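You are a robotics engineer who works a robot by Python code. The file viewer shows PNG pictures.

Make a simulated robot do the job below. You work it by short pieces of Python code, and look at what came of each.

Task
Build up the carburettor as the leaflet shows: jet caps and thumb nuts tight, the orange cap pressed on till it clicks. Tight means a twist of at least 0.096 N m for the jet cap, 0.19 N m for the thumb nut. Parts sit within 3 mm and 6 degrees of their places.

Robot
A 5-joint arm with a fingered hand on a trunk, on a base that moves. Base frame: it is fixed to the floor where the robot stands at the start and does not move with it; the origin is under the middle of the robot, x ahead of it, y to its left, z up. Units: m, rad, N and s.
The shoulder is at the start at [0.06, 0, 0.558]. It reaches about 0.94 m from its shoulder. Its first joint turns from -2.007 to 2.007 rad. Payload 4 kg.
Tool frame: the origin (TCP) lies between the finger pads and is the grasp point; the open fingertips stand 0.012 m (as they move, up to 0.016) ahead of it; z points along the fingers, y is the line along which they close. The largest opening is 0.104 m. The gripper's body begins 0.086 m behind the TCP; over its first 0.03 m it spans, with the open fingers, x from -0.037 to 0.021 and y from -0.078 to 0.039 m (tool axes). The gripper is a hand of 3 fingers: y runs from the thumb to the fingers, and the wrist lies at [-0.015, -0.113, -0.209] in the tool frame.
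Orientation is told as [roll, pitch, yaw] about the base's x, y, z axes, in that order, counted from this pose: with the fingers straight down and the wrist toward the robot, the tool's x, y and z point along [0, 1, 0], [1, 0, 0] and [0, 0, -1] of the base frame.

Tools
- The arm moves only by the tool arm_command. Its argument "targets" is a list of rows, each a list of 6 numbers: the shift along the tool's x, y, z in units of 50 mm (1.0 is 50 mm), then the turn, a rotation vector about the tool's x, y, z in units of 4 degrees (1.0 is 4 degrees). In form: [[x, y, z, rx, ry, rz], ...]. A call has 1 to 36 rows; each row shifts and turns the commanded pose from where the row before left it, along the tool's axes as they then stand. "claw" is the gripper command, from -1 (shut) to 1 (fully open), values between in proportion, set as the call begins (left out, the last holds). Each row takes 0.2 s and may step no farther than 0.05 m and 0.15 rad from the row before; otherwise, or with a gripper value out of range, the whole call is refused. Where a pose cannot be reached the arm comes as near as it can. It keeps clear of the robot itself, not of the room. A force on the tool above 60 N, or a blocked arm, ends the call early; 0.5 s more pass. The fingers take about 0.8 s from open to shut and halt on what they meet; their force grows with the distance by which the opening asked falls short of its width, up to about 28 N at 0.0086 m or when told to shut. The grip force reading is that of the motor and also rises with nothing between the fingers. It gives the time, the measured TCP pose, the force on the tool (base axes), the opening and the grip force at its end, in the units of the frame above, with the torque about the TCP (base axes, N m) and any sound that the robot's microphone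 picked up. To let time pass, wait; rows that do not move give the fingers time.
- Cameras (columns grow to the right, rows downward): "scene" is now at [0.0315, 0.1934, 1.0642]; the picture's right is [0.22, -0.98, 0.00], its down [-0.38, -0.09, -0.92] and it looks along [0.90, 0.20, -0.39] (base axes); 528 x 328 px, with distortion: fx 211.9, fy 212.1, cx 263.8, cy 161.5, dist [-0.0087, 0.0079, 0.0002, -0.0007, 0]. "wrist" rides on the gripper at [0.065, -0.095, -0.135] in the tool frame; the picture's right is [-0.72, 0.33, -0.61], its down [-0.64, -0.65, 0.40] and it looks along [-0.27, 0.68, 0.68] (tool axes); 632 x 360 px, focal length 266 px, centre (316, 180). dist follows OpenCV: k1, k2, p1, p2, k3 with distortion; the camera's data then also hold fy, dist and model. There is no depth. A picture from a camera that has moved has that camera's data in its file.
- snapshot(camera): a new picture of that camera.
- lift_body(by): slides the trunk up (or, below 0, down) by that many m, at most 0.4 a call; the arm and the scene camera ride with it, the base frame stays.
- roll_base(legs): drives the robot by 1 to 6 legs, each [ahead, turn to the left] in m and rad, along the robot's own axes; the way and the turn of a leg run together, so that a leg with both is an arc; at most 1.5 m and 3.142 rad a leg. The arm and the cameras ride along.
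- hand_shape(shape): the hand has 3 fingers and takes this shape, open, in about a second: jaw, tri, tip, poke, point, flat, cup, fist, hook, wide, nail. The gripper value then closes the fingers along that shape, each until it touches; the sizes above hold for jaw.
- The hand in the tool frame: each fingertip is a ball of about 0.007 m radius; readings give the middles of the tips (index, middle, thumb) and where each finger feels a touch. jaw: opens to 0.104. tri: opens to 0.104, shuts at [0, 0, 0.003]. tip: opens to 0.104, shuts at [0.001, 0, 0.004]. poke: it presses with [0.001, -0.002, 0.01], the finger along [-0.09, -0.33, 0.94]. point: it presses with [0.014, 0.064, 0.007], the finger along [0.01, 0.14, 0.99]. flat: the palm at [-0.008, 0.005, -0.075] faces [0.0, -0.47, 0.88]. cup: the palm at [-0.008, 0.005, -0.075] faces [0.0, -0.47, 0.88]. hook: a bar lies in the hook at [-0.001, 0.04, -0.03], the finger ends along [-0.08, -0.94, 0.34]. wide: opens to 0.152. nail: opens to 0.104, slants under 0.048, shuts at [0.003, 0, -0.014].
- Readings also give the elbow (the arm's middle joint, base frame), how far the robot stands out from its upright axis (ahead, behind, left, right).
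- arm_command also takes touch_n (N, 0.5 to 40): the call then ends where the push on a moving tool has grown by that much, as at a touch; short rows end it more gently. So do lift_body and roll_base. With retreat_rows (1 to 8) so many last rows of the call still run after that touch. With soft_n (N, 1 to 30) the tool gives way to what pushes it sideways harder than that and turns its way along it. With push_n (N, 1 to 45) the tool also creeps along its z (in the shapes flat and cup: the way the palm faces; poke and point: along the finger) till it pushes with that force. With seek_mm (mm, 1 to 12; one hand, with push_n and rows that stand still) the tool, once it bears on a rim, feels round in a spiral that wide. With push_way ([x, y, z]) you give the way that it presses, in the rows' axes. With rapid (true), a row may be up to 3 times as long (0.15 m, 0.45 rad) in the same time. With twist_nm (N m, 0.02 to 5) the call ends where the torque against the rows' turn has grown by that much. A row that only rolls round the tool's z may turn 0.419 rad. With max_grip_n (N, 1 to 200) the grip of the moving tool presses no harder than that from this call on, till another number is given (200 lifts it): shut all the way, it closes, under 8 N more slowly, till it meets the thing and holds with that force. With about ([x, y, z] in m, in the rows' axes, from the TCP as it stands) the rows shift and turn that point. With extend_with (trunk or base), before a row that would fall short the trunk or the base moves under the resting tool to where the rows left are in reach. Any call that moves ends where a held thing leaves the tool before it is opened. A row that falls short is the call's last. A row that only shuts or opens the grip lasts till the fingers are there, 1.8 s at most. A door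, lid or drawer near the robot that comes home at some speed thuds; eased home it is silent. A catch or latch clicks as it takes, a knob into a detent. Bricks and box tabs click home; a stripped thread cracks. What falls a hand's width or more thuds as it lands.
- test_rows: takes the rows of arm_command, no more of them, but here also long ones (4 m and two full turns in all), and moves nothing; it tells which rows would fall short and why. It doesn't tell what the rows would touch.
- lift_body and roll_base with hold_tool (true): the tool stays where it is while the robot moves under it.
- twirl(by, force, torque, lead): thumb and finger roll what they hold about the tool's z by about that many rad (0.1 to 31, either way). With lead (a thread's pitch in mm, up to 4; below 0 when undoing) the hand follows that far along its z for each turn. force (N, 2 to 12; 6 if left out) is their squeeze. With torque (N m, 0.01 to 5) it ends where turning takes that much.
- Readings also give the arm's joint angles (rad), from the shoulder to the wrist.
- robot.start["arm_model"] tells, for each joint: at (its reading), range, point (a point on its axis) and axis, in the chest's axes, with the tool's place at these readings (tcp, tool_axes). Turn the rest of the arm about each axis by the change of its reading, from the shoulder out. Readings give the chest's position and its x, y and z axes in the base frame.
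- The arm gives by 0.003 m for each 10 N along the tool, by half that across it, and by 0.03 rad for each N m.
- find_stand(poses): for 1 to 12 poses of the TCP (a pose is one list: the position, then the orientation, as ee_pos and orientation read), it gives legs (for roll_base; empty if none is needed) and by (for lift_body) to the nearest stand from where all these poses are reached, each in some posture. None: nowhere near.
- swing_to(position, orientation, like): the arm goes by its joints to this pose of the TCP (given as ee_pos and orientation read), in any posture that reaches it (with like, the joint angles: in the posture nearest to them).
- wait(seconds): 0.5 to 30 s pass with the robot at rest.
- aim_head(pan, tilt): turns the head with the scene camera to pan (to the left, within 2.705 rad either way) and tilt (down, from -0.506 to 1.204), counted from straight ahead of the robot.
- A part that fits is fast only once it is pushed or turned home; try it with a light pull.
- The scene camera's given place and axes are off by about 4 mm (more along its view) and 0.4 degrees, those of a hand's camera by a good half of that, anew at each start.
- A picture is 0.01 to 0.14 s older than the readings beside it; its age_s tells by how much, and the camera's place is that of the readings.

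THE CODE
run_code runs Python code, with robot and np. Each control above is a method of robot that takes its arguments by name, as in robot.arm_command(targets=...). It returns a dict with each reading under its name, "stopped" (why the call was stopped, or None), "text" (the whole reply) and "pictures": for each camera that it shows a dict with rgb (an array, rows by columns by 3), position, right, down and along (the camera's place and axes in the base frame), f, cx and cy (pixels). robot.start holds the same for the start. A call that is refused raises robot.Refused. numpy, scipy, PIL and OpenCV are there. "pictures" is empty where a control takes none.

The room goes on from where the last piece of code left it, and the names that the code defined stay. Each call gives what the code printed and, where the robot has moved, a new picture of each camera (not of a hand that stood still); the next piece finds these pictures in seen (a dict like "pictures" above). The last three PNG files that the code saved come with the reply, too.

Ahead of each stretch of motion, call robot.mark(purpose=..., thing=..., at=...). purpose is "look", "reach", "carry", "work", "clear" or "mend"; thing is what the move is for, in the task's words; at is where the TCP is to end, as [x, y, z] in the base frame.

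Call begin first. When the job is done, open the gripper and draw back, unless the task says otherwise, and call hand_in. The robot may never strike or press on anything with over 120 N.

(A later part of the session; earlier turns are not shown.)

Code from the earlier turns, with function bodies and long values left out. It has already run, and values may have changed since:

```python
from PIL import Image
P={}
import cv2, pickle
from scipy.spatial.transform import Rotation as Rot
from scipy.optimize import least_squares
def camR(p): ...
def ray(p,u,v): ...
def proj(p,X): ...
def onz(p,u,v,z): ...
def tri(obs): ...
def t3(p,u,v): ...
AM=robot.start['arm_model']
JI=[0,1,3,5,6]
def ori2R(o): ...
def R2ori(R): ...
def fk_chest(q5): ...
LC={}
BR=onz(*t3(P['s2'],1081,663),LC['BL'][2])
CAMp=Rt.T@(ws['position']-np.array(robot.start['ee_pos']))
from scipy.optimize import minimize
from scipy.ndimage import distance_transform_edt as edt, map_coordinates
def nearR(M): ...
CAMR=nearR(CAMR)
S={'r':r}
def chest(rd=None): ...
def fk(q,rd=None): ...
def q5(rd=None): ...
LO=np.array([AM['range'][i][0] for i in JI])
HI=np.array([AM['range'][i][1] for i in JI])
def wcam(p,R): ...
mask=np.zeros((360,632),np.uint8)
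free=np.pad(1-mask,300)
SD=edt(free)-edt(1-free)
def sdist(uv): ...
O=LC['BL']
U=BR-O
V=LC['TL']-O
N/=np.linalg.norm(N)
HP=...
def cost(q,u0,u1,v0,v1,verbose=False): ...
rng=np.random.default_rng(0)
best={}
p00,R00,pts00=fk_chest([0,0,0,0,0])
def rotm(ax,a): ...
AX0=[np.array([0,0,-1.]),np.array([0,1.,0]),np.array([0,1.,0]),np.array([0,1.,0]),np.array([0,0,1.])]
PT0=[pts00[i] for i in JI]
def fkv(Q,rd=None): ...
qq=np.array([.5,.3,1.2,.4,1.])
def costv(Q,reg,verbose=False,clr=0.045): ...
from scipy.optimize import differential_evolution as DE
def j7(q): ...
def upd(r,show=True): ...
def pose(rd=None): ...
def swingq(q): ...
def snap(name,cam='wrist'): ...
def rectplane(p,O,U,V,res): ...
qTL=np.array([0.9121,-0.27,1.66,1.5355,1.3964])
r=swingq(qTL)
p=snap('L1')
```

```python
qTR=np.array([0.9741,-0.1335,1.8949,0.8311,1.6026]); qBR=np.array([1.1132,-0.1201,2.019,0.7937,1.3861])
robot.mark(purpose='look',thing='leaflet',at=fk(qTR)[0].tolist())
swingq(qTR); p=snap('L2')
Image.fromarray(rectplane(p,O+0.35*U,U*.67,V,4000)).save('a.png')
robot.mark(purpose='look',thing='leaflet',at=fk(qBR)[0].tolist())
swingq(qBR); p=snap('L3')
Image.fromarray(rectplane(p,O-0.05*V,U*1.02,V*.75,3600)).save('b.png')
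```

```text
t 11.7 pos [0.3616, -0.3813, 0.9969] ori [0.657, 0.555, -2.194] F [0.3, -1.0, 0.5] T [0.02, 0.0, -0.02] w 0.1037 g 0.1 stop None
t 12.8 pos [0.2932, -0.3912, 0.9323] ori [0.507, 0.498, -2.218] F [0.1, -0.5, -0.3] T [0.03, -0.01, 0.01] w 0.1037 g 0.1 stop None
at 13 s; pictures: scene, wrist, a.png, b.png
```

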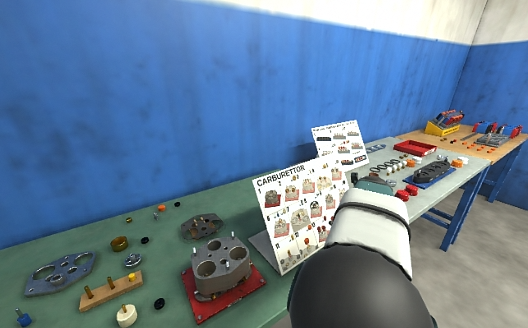

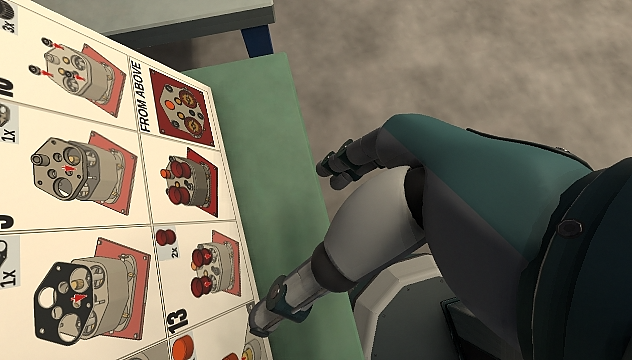

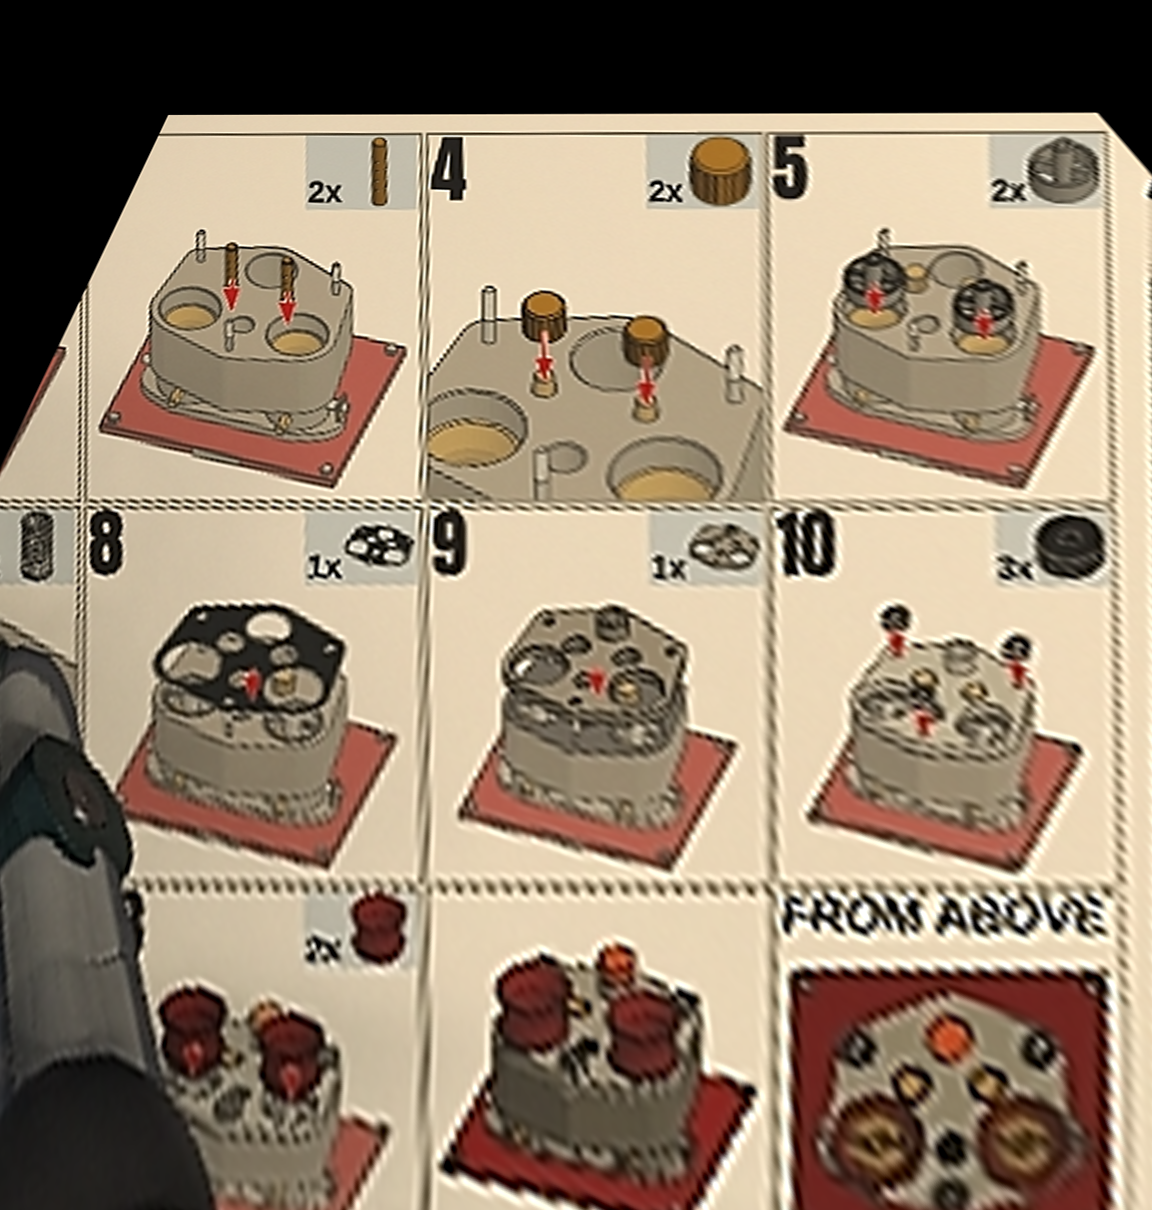

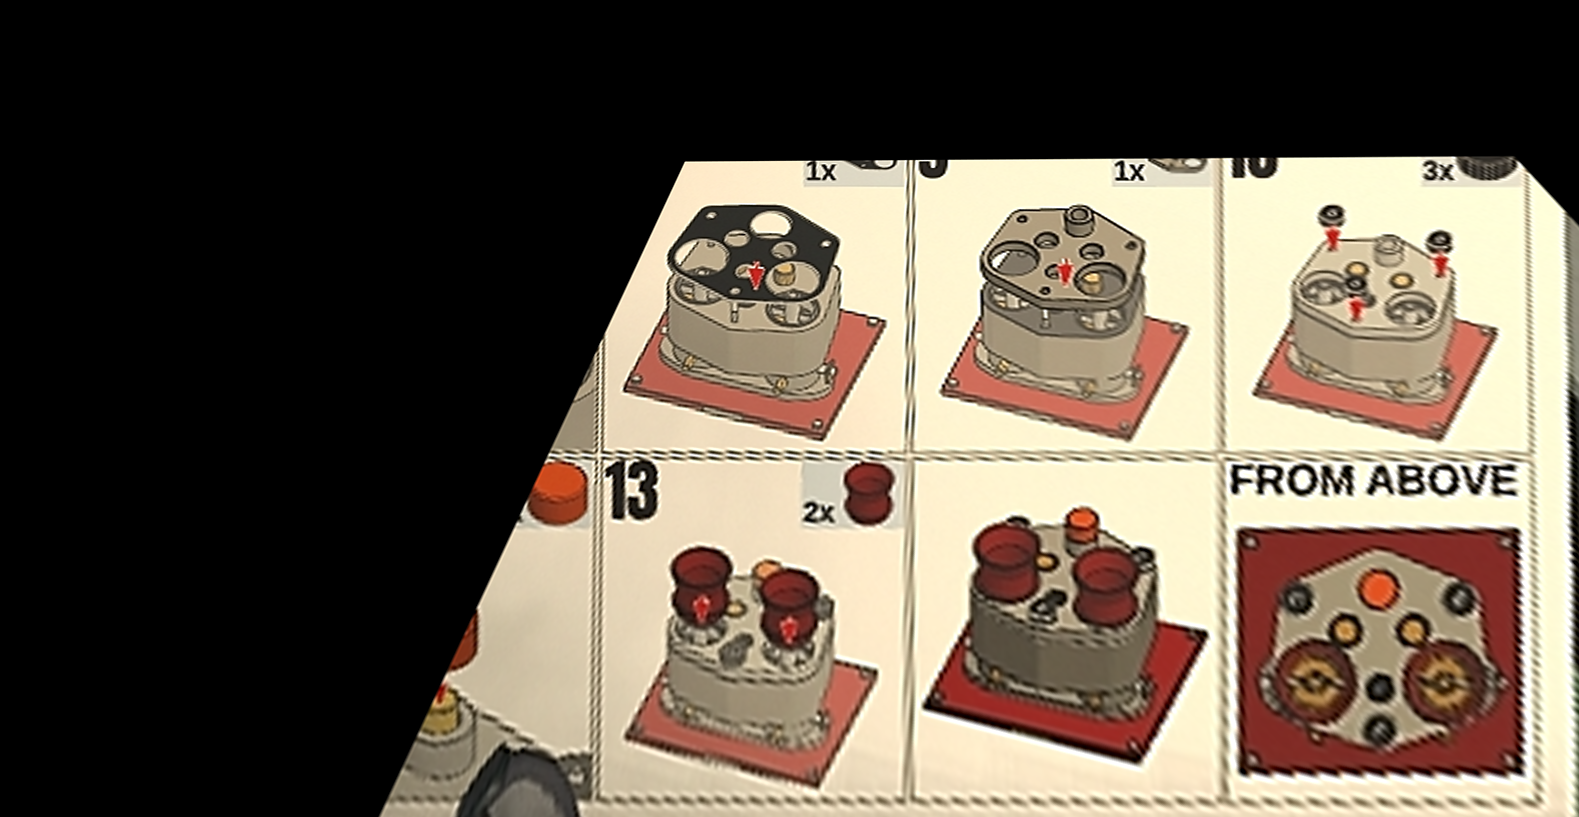

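```python
robot.mark(purpose='look',thing='parts on the bench',at=S['r']['ee_pos'])
upd(robot.aim_head(pan=0.05,tilt=0.78))
p=snap('s3','scene')
print({a:b for a,b in p.items() if a not in('rgb','rd')})
def crop(p,x0,y0,x1,y1,s,fn='a.png',grid=0):
    if isinstance(p,str): p=P[p]
    a=cv2.resize(np.ascontiguousarray(p['rgb'][y0:y1,x0:x1]),None,fx=s,fy=s,interpolation=cv2.INTER_CUBIC)
    if grid:
        for x in range(-(-x0//grid)*grid,x1,grid):
            X=int((x-x0+.5)*s); cv2.line(a,(X,0),(X,8),(255,255,0),1); cv2.putText(a,str(x),(X-10,20),0,.4,(255,255,0),1)
        for y in range(-(-y0//grid)*grid,y1,grid):
            Y=int((y-y0+.5)*s); cv2.line(a,(0,Y),(8,Y),(255,255,0),1); cv2.putText(a,str(y),(10,Y+4),0,.4,(255,255,0),1)
    if fn: Image.fromarray(a).save(fn)
    return a
crop(p,90,70,410,270,5,'a.png')
Image.fromarray(rectplane(P['L1'],O-0.1*V,U*.62,V*.75,5500)).save('b.png')
```

```text
t 14.2 pos [0.2927, -0.3915, 0.9324] ori [0.505, 0.496, -2.218] F [0.0, 1.1, 0.2] T [0.03, -0.02, 0.02] w 0.1037 g 0.0 stop None
{'position': array([0.0223, 0.177 , 1.3485]), 'right': array([ 0.0506, -0.9987,  0.    ]), 'down': array([-0.7028, -0.0356, -0.7105]), 'along': array([ 0.7096,  0.0359, -0.7037]), 'f': 211.9, 'cx': 263.8, 'cy': 161.5, 'fy': 212.1, 'dist': array([-0.0087,  0.0079,  0.0002, -0.0007,  0.    ]), 'model': 'radial', 'age_s': 0.123}
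at 14 s; pictures: scene, wrist, a.png, b.png
```

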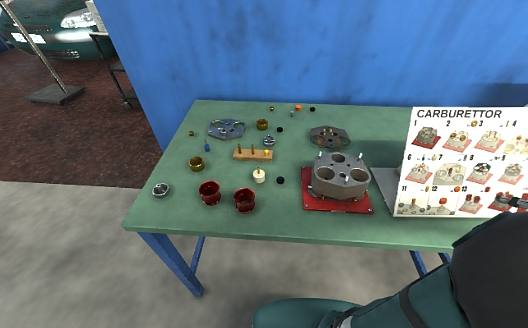

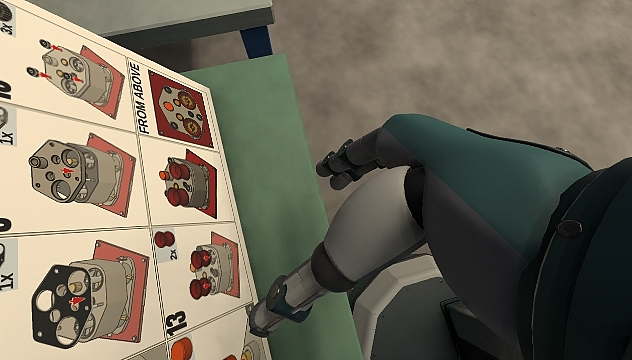

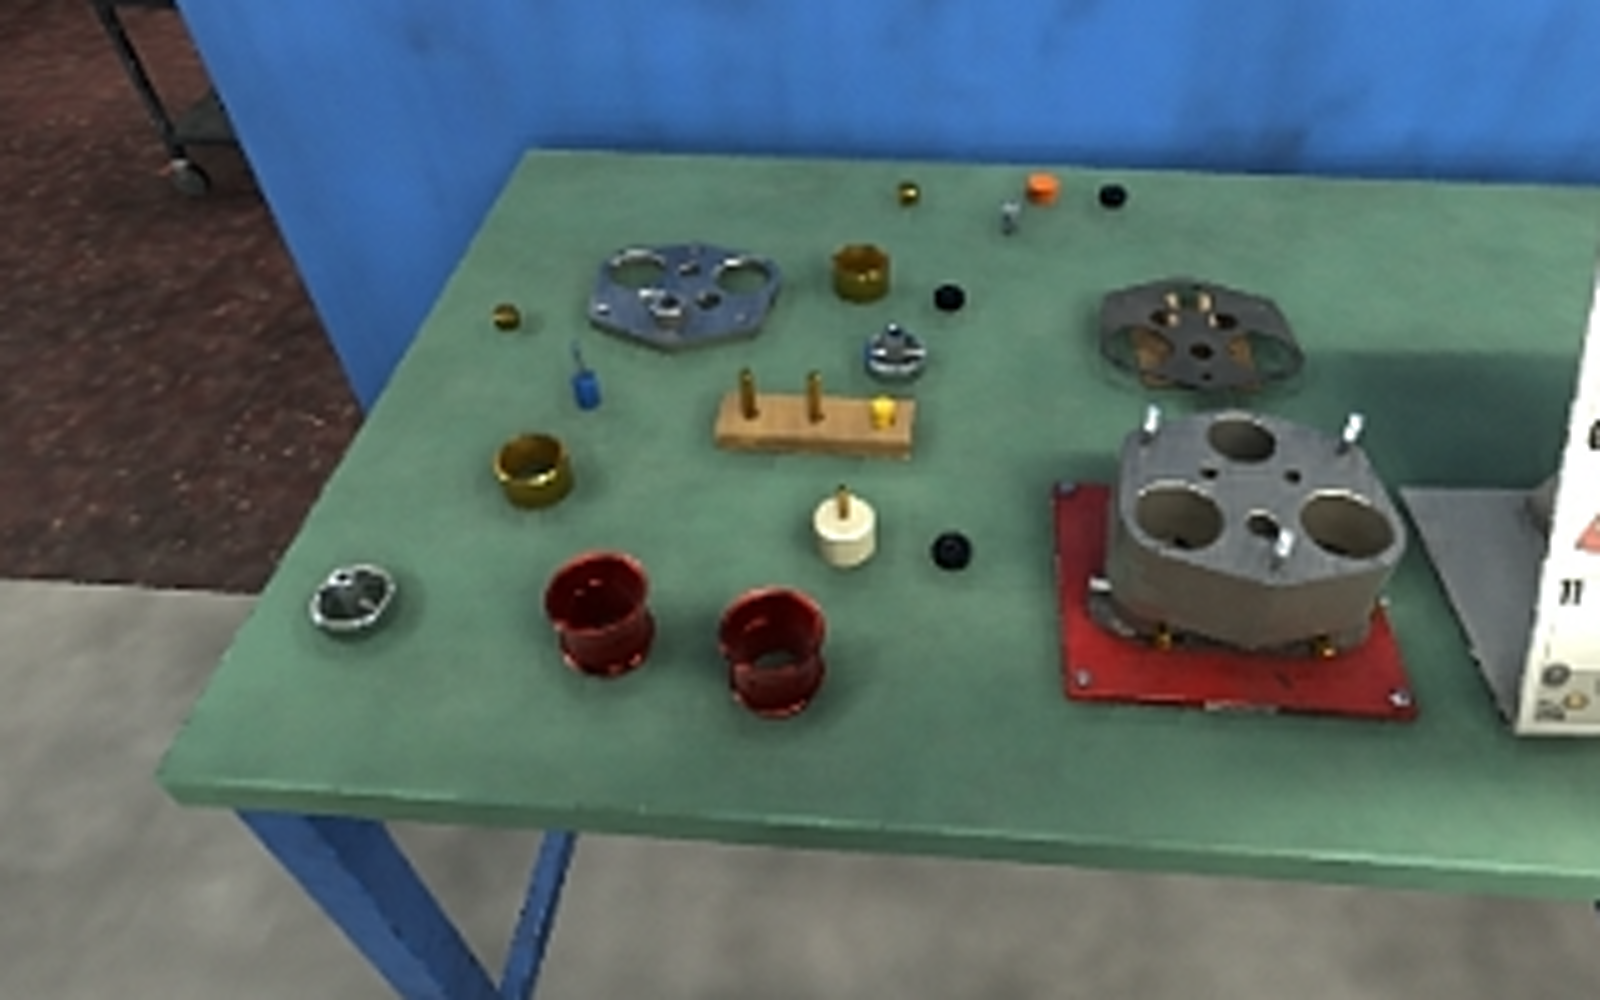

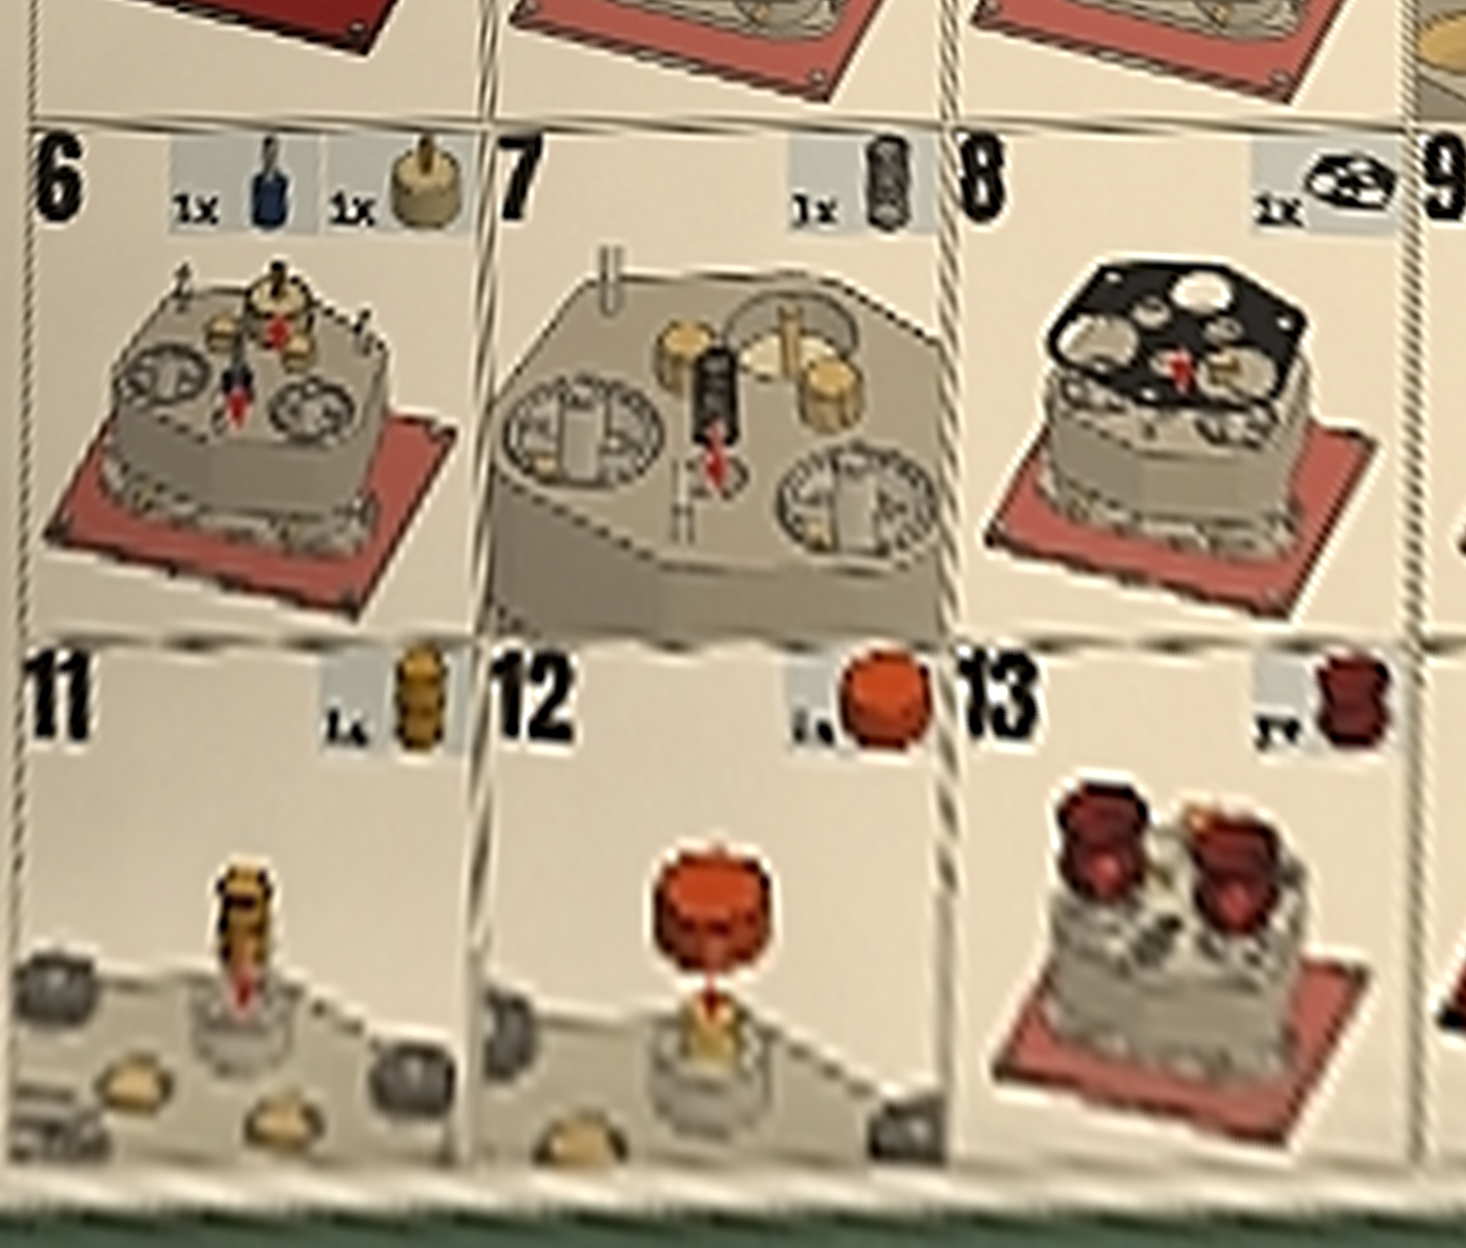

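```python
def t5(u,v): return (P['s3'],(u+.5)/5-.5+90,(v+.5)/5-.5+70)
obs={
'ringA':[t3(P['s0'],652,493),t5(533,470)],
'ringB':[t3(P['s0'],902,427),t3(P['s1'],268,479),t3(P['s2'],358,731),t5(861,272)],
'tube1top':[t3(P['s0'],818,441),t3(P['s1'],102,533),t3(P['s2'],259,859),t5(745,372)],
'tube2top':[t3(P['s0'],867,444),t3(P['s1'],196,514),t3(P['s2'],327,832),t5(813,373)],
'valve':[t3(P['s0'],918,480),t3(P['s1'],293,537),t3(P['s2'],395,830),t5(882,411)],
'cap1':[t3(P['s0'],657,434),t5(506,317)],
'cap2':[t3(P['s0'],934,403),t3(P['s1'],319,439),t3(P['s2'],386,660),t5(908,192)],
'auxA':[t3(P['s0'],495,549),t5(353,600)],
'auxB':[t3(P['s0'],928,465),t3(P['s1'],310,512),t3(P['s2'],399,782),t5(895,355)],
'pump':[t3(P['s0'],701,463),t3(P['s2'],73,960),t5(586,390)],
'float':[t3(P['s0'],886,541),t3(P['s1'],251,627),t3(P['s2'],380,947),t5(845,532)],
'floattip':[t3(P['s0'],889,493),t3(P['s1'],233,568),t3(P['s2'],371,914),t5(842,487)],
'spring':[t3(P['s0'],1010,413),t3(P['s1'],414,431),t3(P['s2'],468,649),t5(1010,217)],
'orange':[t3(P['s0'],1030,406),t3(P['s1'],438,418),t3(P['s2'],485,623),t5(1042,188)],
'nut1':[t3(P['s0'],978,561),t3(P['s1'],387,604),t3(P['s2'],479,911),t5(951,551)],
'nut2':[t3(P['s0'],966,443),t3(P['s1'],364,477),t3(P['s2'],434,720),t5(949,297)],
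'nut3':[t3(P['s0'],1081,410),t3(P['s1'],493,411),t3(P['s2'],532,612),t5(1112,195)],
'tr1top':[t3(P['s0'],677,526),t5(597,592)],
'tr2top':[t3(P['s0'],821,559),t3(P['s1'],103,706),t5(773,627)],
'sBL':[t3(P['s0'],1166,416),t3(P['s1'],526,406),t3(P['s2'],582,743),t5(1153,408)],
'sR':[t3(P['s0'],1367,430),t3(P['s1'],675,384),t3(P['s2'],697,697),t5(1356,416)],
'sF':[t3(P['s0'],1338,476),t3(P['s1'],651,424),t3(P['s2'],682,784),t5(1285,533)],
'boreL':[t3(P['s0'],1206,492),t3(P['s1'],568,465),t3(P['s2'],618,805),t5(1179,514)],
'boreR':[t3(P['s0'],1388,507),t3(P['s1'],694,439),t3(P['s2'],714,760),t5(1348,525)],
'floatch':[t3(P['s0'],1247,460),t3(P['s1'],604,428),t3(P['s2'],642,737),t5(1241,440)],
'pumph':[t3(P['s0'],1295,501),t3(P['s1'],638,452),t3(P['s2'],672,784),t5(1263,523)],
'jetL':[t3(P['s2'],628,768),t5(1208,473)],
'jetR':[t3(P['s2'],677,744),t5(1292,476),t3(P['s0'],1308,480)],
'tFL':[t3(P['s0'],297,632),t5(160,772)],
'tBL':[t3(P['s0'],692,381),t5(527,150)],
'gask':[t3(P['s2'],611,686),t5(1203,351)],
'lidboss':[t3(P['s2'],170,832),t5(668,302)],
}
X0={}
for k,o in obs.items():
    X,e=tri(o);X0[k]=X;print(k,X,np.abs(e).max())
```

```text
ringA [0.5215 0.4344 0.8318] 0.1
ringB [0.7735 0.2209 0.8297] 1.4
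tube1top [0.5944 0.2912 0.867 ] 2.1
tube2top [0.5926 0.2433 0.8684] 2.2
valve [0.5919 0.1952 0.8367] 1.3
cap1 [0.6989 0.5079 0.8255] 0.0
cap2 [0.9164 0.1842 0.8227] 1.3
auxA [0.4131 0.5203 0.8215] 0.0
auxB [0.6699 0.1879 0.8244] 1.1
pump [0.6143 0.4188 0.8268] 3.2
float [0.485  0.2155 0.8256] 1.4
floattip [0.4849 0.2147 0.8671] 2.3
spring [0.8706 0.0884 0.8276] 1.1
orange [0.9316 0.0558 0.8226] 0.9
nut1 [0.4758 0.1441 0.8207] 1.7
nut2 [0.7542 0.1456 0.8211] 1.1
nut3 [ 0.9196 -0.0088  0.8242] 1.0
tr1top [0.3873 0.3515 0.873 ] 0.4
tr2top [0.3761 0.2501 0.8639] 2.6
sBL [0.4908 0.0326 0.9384] 2.0
sR [ 0.487  -0.0825  0.9388] 1.7
sF [ 0.3972 -0.0235  0.938 ] 2.3
boreL [0.4343 0.0215 0.9085] 1.3
boreR [ 0.429  -0.0705  0.9107] 1.2
floatch [ 0.4957 -0.0248  0.9102] 1.6
pumph [ 0.4287 -0.0253  0.9093] 2.2
jetL [ 0.5074 -0.0137  0.8675] 0.3
jetR [ 0.4697 -0.0495  0.9078] 1.1
tFL [0.2962 0.5834 0.815 ] 0.2
tBL [0.981  0.5722 0.8192] 0.1
gask [ 0.7371 -0.0681  0.7839] 0.2
lidboss [0.8207 0.4075 0.7537] 0.2
at 14 s; pictures: none, as the robot has not moved
```

```python
crop('L1',100,100,632,360,3,'a.png',20)
crop('L2',0,0,632,360,2,'b.png',20)
print(robot.find_stand(poses=[[0.93,0.056,0.82,0,0,0.06],[0.45,-0.03,0.93,0,0,-0.08]]))
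```

```text
{'stopped': None, 'text': 'legs: None\nby: None', 'legs': None, 'by': None, 'pictures': {}}
at 14 s; pictures: scene, wrist, a.png, b.png
```

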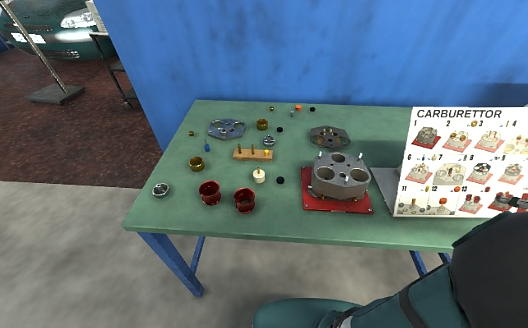

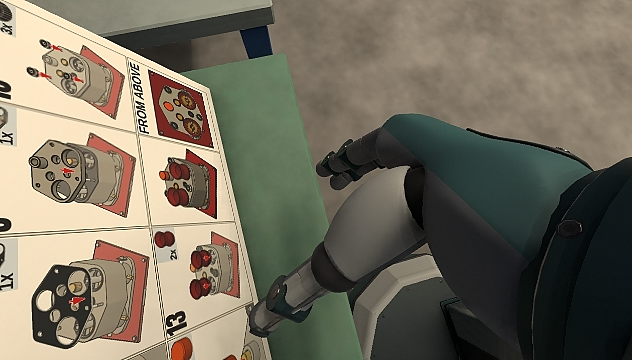

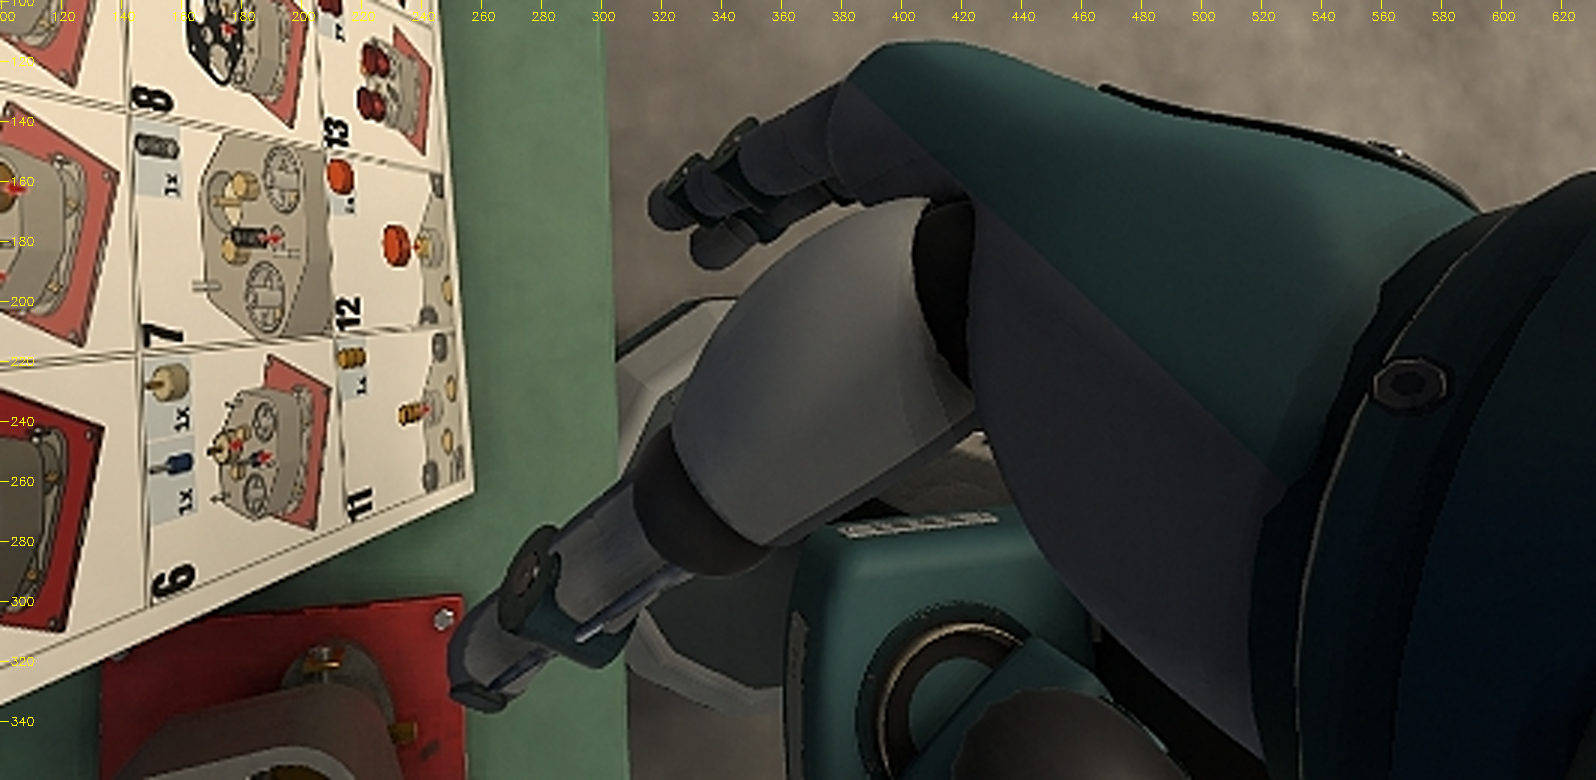

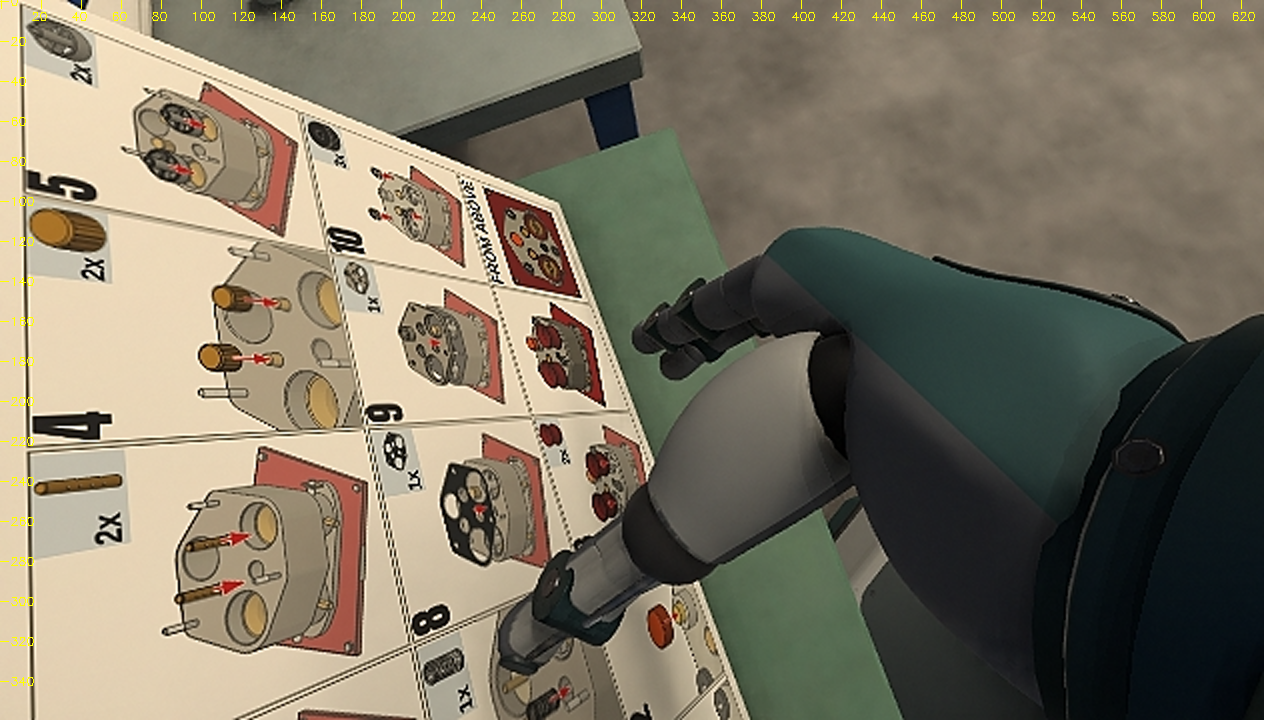

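```python
for z in (0.72,0.76,0.80):
    print(z,onz(P['L1'],385,335,z),onz(P['L1'],420,305,z),onz(P['L1'],368,280,z),onz(P['L1'],362,355,z))
print('edge',onz(P['L1'],309,350,.81),onz(P['L1'],302,110,.81))
def ik(p,R,q0=None,rd=None,wr=0.1):
    q0=q5(rd) if q0 is None else np.array(q0,float)
    def f(q):
        a,b=fkv(q,rd); return np.r_[a[0]-p,wr*Rot.from_matrix(b[0]@R.T).as_rotvec()]
    o=least_squares(f,np.clip(q0,LO+1e-6,HI-1e-6),bounds=(LO,HI)); return o.x,f(o.x)
def shoulder(rd=None):
    c,Rc=chest(rd); return c+Rc@np.array([0.06,0,0])
def Rdown(p,flip=False,rd=None):
    # tool straight down, with the yaw that the 5-joint arm has at p
    s=shoulder(rd); d=np.array(p[:2])-s[:2]; r=np.linalg.norm(d); az=np.arctan2(d[1],d[0])
    off=p00[1]
    yaw=az-np.arcsin(off/r) if not flip else az+np.arcsin(off/r)+np.pi
    return ori2R([0,0,yaw])
for pp in ([0.43,-0.025,0.92],[0.43,-0.025,1.0],[0.3,-0.025,0.92],[0.77,0.22,0.83],[0.85,0,0.82],[0.6,0.3,0.83],[0.72,0.38,0.83]):
    for fl in (0,1):
        q,e=ik(np.array(pp),Rdown(pp,fl),[-np.arctan2(pp[1],pp[0]),0.3,1.3,0.9,3.0 if fl else 0]); print(pp,fl,q,np.abs(e).max().round(4))
```

```text
0.72 [0.1092 0.005  0.72  ] [ 0.0269 -0.0447  0.72  ] [ 0.1368 -0.107   0.72  ] [0.1606 0.0365 0.72  ]
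0.76 [ 0.1249 -0.0152  0.76  ] [ 0.0487 -0.0613  0.76  ] [ 0.1505 -0.1189  0.76  ] [0.1725 0.0139 0.76  ]
0.8 [ 0.1407 -0.0355  0.8   ] [ 0.0705 -0.0778  0.8   ] [ 0.1642 -0.1309  0.8   ] [ 0.1845 -0.0086  0.8   ]
edge [ 0.2755 -0.0343  0.81  ] [ 0.2659 -0.4348  0.81  ]
[0.43, -0.025, 0.92] 0 [ 0.1054 -0.3142  2.2032  0.6866 -0.0041] 0.008
[0.43, -0.025, 0.92] 1 [0.0448 0.2892 1.5621 1.9354 3.002 ] 0.0092
[0.43, -0.025, 1.0] 0 [ 0.1052 -0.3142  1.9661  0.9555 -0.0061] 0.0111
[0.43, -0.025, 1.0] 1 [0.0452 0.1724 1.464  2.0071 3.002 ] 0.0146
[0.3, -0.025, 0.92] 0 [ 0.1583 -0.3142  2.1552  1.2213 -0.0293] 0.0561
[0.3, -0.025, 0.92] 1 [ 0.072  -0.0843  2.0119  1.8584  3.002 ] 0.0084
[0.77, 0.22, 0.83] 0 [-0.2807  0.8336  0.9524  0.7098  0.0001] 0.0
[0.77, 0.22, 0.83] 1 [-0.3127  1.2015  0.2146  1.7016  3.002 ] 0.0622
[0.85, 0, 0.82] 0 [0.0182 1.132  0.4288 0.9349 0.0001] 0.0
[0.85, 0, 0.82] 1 [-0.012   1.2308  0.2146  1.52    3.002 ] 0.082
[0.6, 0.3, 0.83] 0 [-0.483   0.4257  1.6305  0.4396  0.    ] 0.0
[0.6, 0.3, 0.83] 1 [-0.5209  1.0702  0.4656  2.0071  3.002 ] 0.0183
[0.72, 0.38, 0.83] 0 [-0.5028  0.9211  0.7949  0.7798  0.0001] 0.0
[0.72, 0.38, 0.83] 1 [-0.534   1.207   0.2145  1.6326  3.002 ] 0.0608
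at 14 s; pictures: none, as the robot has not moved
```

```python
L1=np.linalg.norm(pts00[3]-pts00[1]);L2=np.linalg.norm(pts00[5]-pts00[3])
a1=np.arctan2((pts00[3]-pts00[1])[0],(pts00[3]-pts00[1])[2]);a2=np.arctan2((pts00[5]-pts00[3])[0],(pts00[5]-pts00[3])[2])
WT=R00.T@(pts00[5]-p00); RA=R00.T@np.array([0,0,1.]); print(L1,L2,a1,a2,WT,RA)
def planar(rw,dz,pitch):
    d=np.hypot(rw,dz); c=(d*d-L1*L1-L2*L2)/(2*L1*L2)
    if abs(c)>1: return None
    e=np.arccos(c); t=np.arctan2(rw,dz)-np.arctan2(L2*np.sin(e),L1+L2*np.cos(e))
    q2=t-a1; q4=e+a1-a2; return np.array([q2,q4,pitch-q2-q4])
def okr(r,z,h,flip=False,m=0.03):
    rw=np.sqrt(r*r-.015**2)+(0.113 if flip else -0.113)
    q=planar(rw,z+0.209-h,np.pi+(0.646 if flip else -0.646))
    return q is not None and np.all(q>LO[1:4]+m) and np.all(q<HI[1:4]-m) and q[1]>0.4
rs=np.arange(0.15,0.9,0.005)
for fl in (0,1):
  for h in (0.8,0.88,0.95,1.0,1.05,1.1,1.15,1.2,1.25,1.3,1.4):
    s=''
    for z in (0.82,0.92,0.96,1.02):
        g=[r for r in rs if okr(r,z,h,fl)]; s+=f' z{z}: '+(f'{min(g):.3f}-{max(g):.3f}' if g else 'none')
    print(fl,h,s)
```

```text
0.3414376370583653 0.3566086510448112 0.10950456856438613 -0.10507143014029367 [-0.0151 -0.1135 -0.2092] [-0.      0.6019  0.7986]
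0 0.8  z0.82: 0.395-0.765 z0.92: 0.415-0.725 z0.96: 0.410-0.700 z1.02: 0.400-0.660
0 0.88  z0.82: 0.360-0.790 z0.92: 0.400-0.760 z0.96: 0.410-0.745 z1.02: 0.415-0.710
0 0.95  z0.82: 0.385-0.800 z0.92: 0.375-0.780 z0.96: 0.395-0.770 z1.02: 0.410-0.745
0 1.0  z0.82: 0.395-0.805 z0.92: 0.365-0.795 z0.96: 0.370-0.785 z1.02: 0.395-0.765
0 1.05  z0.82: 0.395-0.805 z0.92: 0.385-0.800 z0.96: 0.370-0.795 z1.02: 0.375-0.780
0 1.1  z0.82: 0.385-0.800 z0.92: 0.395-0.805 z0.96: 0.385-0.800 z1.02: 0.365-0.795
0 1.15  z0.82: 0.365-0.795 z0.92: 0.395-0.805 z0.96: 0.395-0.805 z1.02: 0.385-0.800
0 1.2  z0.82: 0.335-0.785 z0.92: 0.385-0.800 z0.96: 0.395-0.805 z1.02: 0.395-0.805
0 1.25  z0.82: 0.285-0.770 z0.92: 0.365-0.795 z0.96: 0.385-0.800 z1.02: 0.395-0.805
0 1.3  z0.82: 0.180-0.750 z0.92: 0.335-0.785 z0.96: 0.360-0.795 z1.02: 0.385-0.800
0 1.4  z0.82: 0.150-0.700 z0.92: 0.180-0.750 z0.96: 0.270-0.765 z1.02: 0.335-0.785
1 0.8  z0.82: 0.170-0.440 z0.92: none z0.96: none z1.02: none
1 0.88  z0.82: 0.150-0.515 z0.92: 0.175-0.405 z0.96: 0.190-0.295 z1.02: none
1 0.95  z0.82: 0.160-0.555 z0.92: 0.150-0.495 z0.96: 0.170-0.450 z1.02: 0.185-0.335
1 1.0  z0.82: 0.165-0.570 z0.92: 0.150-0.530 z0.96: 0.150-0.500 z1.02: 0.170-0.440
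1 1.05  z0.82: 0.170-0.580 z0.92: 0.160-0.555 z0.96: 0.150-0.535 z1.02: 0.150-0.495
1 1.1  z0.82: 0.160-0.575 z0.92: 0.165-0.570 z0.96: 0.160-0.560 z1.02: 0.150-0.530
1 1.15  z0.82: 0.150-0.570 z0.92: 0.170-0.580 z0.96: 0.170-0.575 z1.02: 0.160-0.555
1 1.2  z0.82: 0.150-0.560 z0.92: 0.160-0.575 z0.96: 0.165-0.580 z1.02: 0.165-0.570
1 1.25  z0.82: 0.150-0.545 z0.92: 0.150-0.570 z0.96: 0.155-0.575 z1.02: 0.170-0.580
1 1.3  z0.82: 0.150-0.525 z0.92: 0.150-0.560 z0.96: 0.150-0.565 z1.02: 0.160-0.575
1 1.4  z0.82: 0.150-0.470 z0.92: 0.150-0.525 z0.96: 0.150-0.540 z1.02: 0.150-0.560
at 14 s; pictures: none, as the robot has not moved
```

```python
def rows_from(poses,p0,R0_):
    rows=[]
    for p,R in poses:
        d=R0_.T@(p-p0); w=Rot.from_matrix(R0_.T@R).as_rotvec()
        rows.append(np.r_[d/0.05,w/np.radians(4)].tolist()); p0,R0_=p,R
    return rows
def ease(n):
    if n<=2: return np.arange(1,n+1)/n
    v=np.minimum(1,np.minimum(np.arange(n)+1,n-np.arange(n))/2.2); return np.cumsum(v)/v.sum()
def jpath(qs,step=0.04,rstep=0.12):
    qs=np.array(qs); T=np.linspace(0,len(qs)-1,200)
    from scipy.interpolate import PchipInterpolator as PI
    Q=PI(np.arange(len(qs)),qs)(T); p,R=fkv(Q)
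    ds=np.maximum(np.linalg.norm(np.diff(p,axis=0),axis=1)/step,Rot.from_matrix(np.transpose(R[:-1],(0,2,1))@R[1:]).magnitude()/rstep)
    s=np.r_[0,np.cumsum(ds)]; n=int(np.ceil(s[-1]+1.3)); Ti=np.interp(ease(n)*s[-1],s,T)
    Qi=PI(np.arange(len(qs)),qs)(Ti); return Qi
def leafclear(p,R):
    H=p+HP@R.T; a=np.clip((H-O)@U/(U@U),0,1); b=np.clip((H-O)@V/(V@V),0,1)
    return np.linalg.norm(H-(O+a[:,None]*U+b[:,None]*V),axis=1).min()
robot.mark(purpose='reach',thing='venturi ring',at=[0.26,-0.39,1.10])
upd(robot.lift_body(by=0.17))
r=upd(robot.roll_base(legs=[[-0.035,0]])); print(r['text'])
print(shoulder(), fkv(q5())[0])
pv=np.array([0.43,-0.075,1.04]); qv,e=ik(pv,Rdown(pv),[0.2,-0.2,2.2,0.5,0]); print(qv,e)
Qi=jpath([q5(),qv]); pp,RR=fkv(Qi)
for a,b in zip(pp,RR): print(a,round(leafclear(a,b),3))
```

```text
t 16.8 pos [0.2927, -0.3907, 1.1019] ori [0.505, 0.496, -2.218] F [0.2, 0.4, 0.0] T [0.01, 0.02, 0.0] w 0.1037 g 0.0 stop None
t 18.0 pos [0.2597, -0.3908, 1.1006] ori [0.505, 0.496, -2.218] F [0.5, -0.4, 0.3] T [-0.01, 0.02, 0.01] w 0.1037 g 0.0 stop None
time: 18.0
ee_pos: [0.2597, -0.3908, 1.1006]
orientation: [0.505, 0.496, -2.218]
force: [0.5, -0.4, 0.3]
wrist_torque: [-0.01, 0.02, 0.01]
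gripper_width: 0.1037
grip_force: 0.0
shape: jaw
fingertips: [[0.0064, 0.0578, 0.0031], [-0.0112, 0.0589, 0.0039], [-0.0001, -0.0593, 0.0021]]
joint angles: [1.115, -0.12, 0.0, 2.014, 0.0, 0.799, 1.381]
elbow: [0.0239, 0.0031, 1.3879]
trunk travel left (down, up): [-0.559, 0.431]
robot x, y, heading: [-0.034, -0.0012, 0.001]
stands out: [0.339, 0.286, 0.326, 0.447]
chest position: [-0.0332, 0.0, 1.0461]
chest axes: [[1.0, 0.0, -0.0004], [0.0, 1.0, 0.0], [0.0004, 0.0, 1.0]]
head pan, tilt: [0.051, 0.78]
[0.0268 0.     1.0461] [[ 0.2603 -0.3912  1.1017]]
[ 0.2207 -0.2068  2.2757  0.4266  0.0001] [ 0.  0.  0. -0.  0. -0.]
[ 0.2683 -0.385   1.1002] 0.203
[ 0.2837 -0.372   1.0971] 0.191
[ 0.2998 -0.3571  1.0938] 0.178
[ 0.3149 -0.3416  1.0904] 0.167
[ 0.3289 -0.3255  1.087 ] 0.155
[ 0.342  -0.3091  1.0835] 0.137
[ 0.354  -0.2922  1.08  ] 0.119
[ 0.3651 -0.2751  1.0766] 0.102
[ 0.3752 -0.2577  1.0731] 0.087
[ 0.3844 -0.2401  1.0697] 0.072
[ 0.3926 -0.2225  1.0662] 0.058
[ 0.4    -0.2047  1.0628] 0.045
[ 0.4065 -0.1869  1.0595] 0.033
[ 0.4121 -0.1692  1.0562] 0.023
[ 0.417  -0.1514  1.053 ] 0.013
[ 0.4212 -0.1338  1.0499] 0.012
[ 0.4246 -0.1162  1.0468] 0.02
[ 0.4273 -0.0987  1.0438] 0.028
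[ 0.4292 -0.0829  1.0413] 0.045
[ 0.43  -0.075  1.04 ] 0.055
at 18 s; pictures: scene, wrist
```

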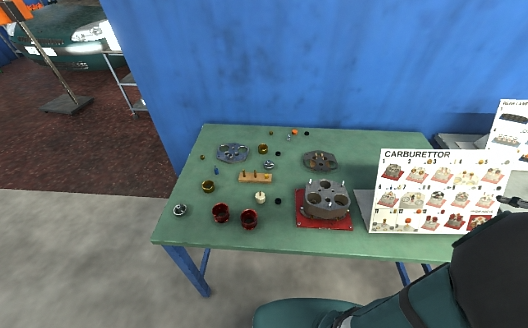

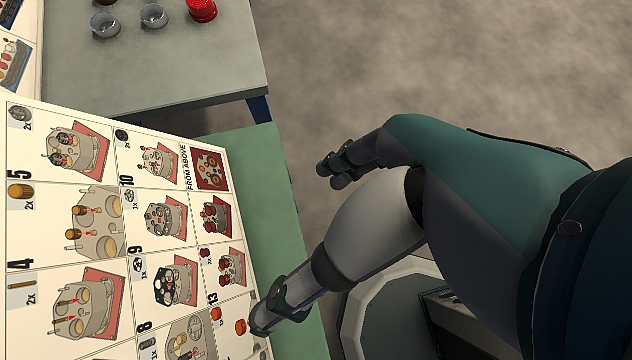

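```python
def run(poses,show=True,**kw):
    p0,R0_=pose(); rows=rows_from(poses,p0,R0_)
    assert len(rows)<=36,len(rows)
    r=upd(robot.arm_command(targets=rows,**kw),show)
    if show:
        p,R=pose(); print('   err',(p-poses[-1][0])*1000,Rot.from_matrix(R@poses[-1][1].T).as_rotvec())
    return r
pv=np.array([0.425,-0.075,1.01]); qv,e=ik(pv,Rdown(pv),[0.2,-0.2,2.2,0.5,0])
Qi=jpath([q5(),[0.55,-0.28,2.1,0.9,0.6],qv],rstep=0.13); pp,RR=fkv(Qi)
print(len(pp),min(leafclear(a,b) for a,b in zip(pp,RR)),pp[:,2].min())
print(proj(wcam(pv,Rdown(pv)),[X0[k] for k in('boreL','boreR','floatch','sF','sR','sBL')]))
if min(leafclear(a,b) for a,b in zip(pp,RR))>0.035:
    robot.mark(purpose='reach',thing='venturi ring',at=pv.tolist())
    run(list(zip(pp,RR))); snap('c1'); crop('c1',40,100,340,360,4,'a.png',20)
```

```text
19 0.041355123011887776 1.0100000013406665
[[136.8434 207.0164]
 [240.6736 255.5548]
 [221.4832 174.7588]
 [181.8405 266.3615]
 [282.9536 197.9503]
 [167.4837 130.6282]]
t 22.2 pos [0.4224, -0.0763, 1.0114] ori [-0.003, 0.003, -0.222] F [1.0, -0.6, -0.6] T [-0.01, 0.05, 0.03] w 0.1037 g 0.1 stop None
   err [-2.6002 -1.3007  1.4   ] [-0.0022  0.0036  0.0014]
at 22 s; pictures: scene, wrist, a.png
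```

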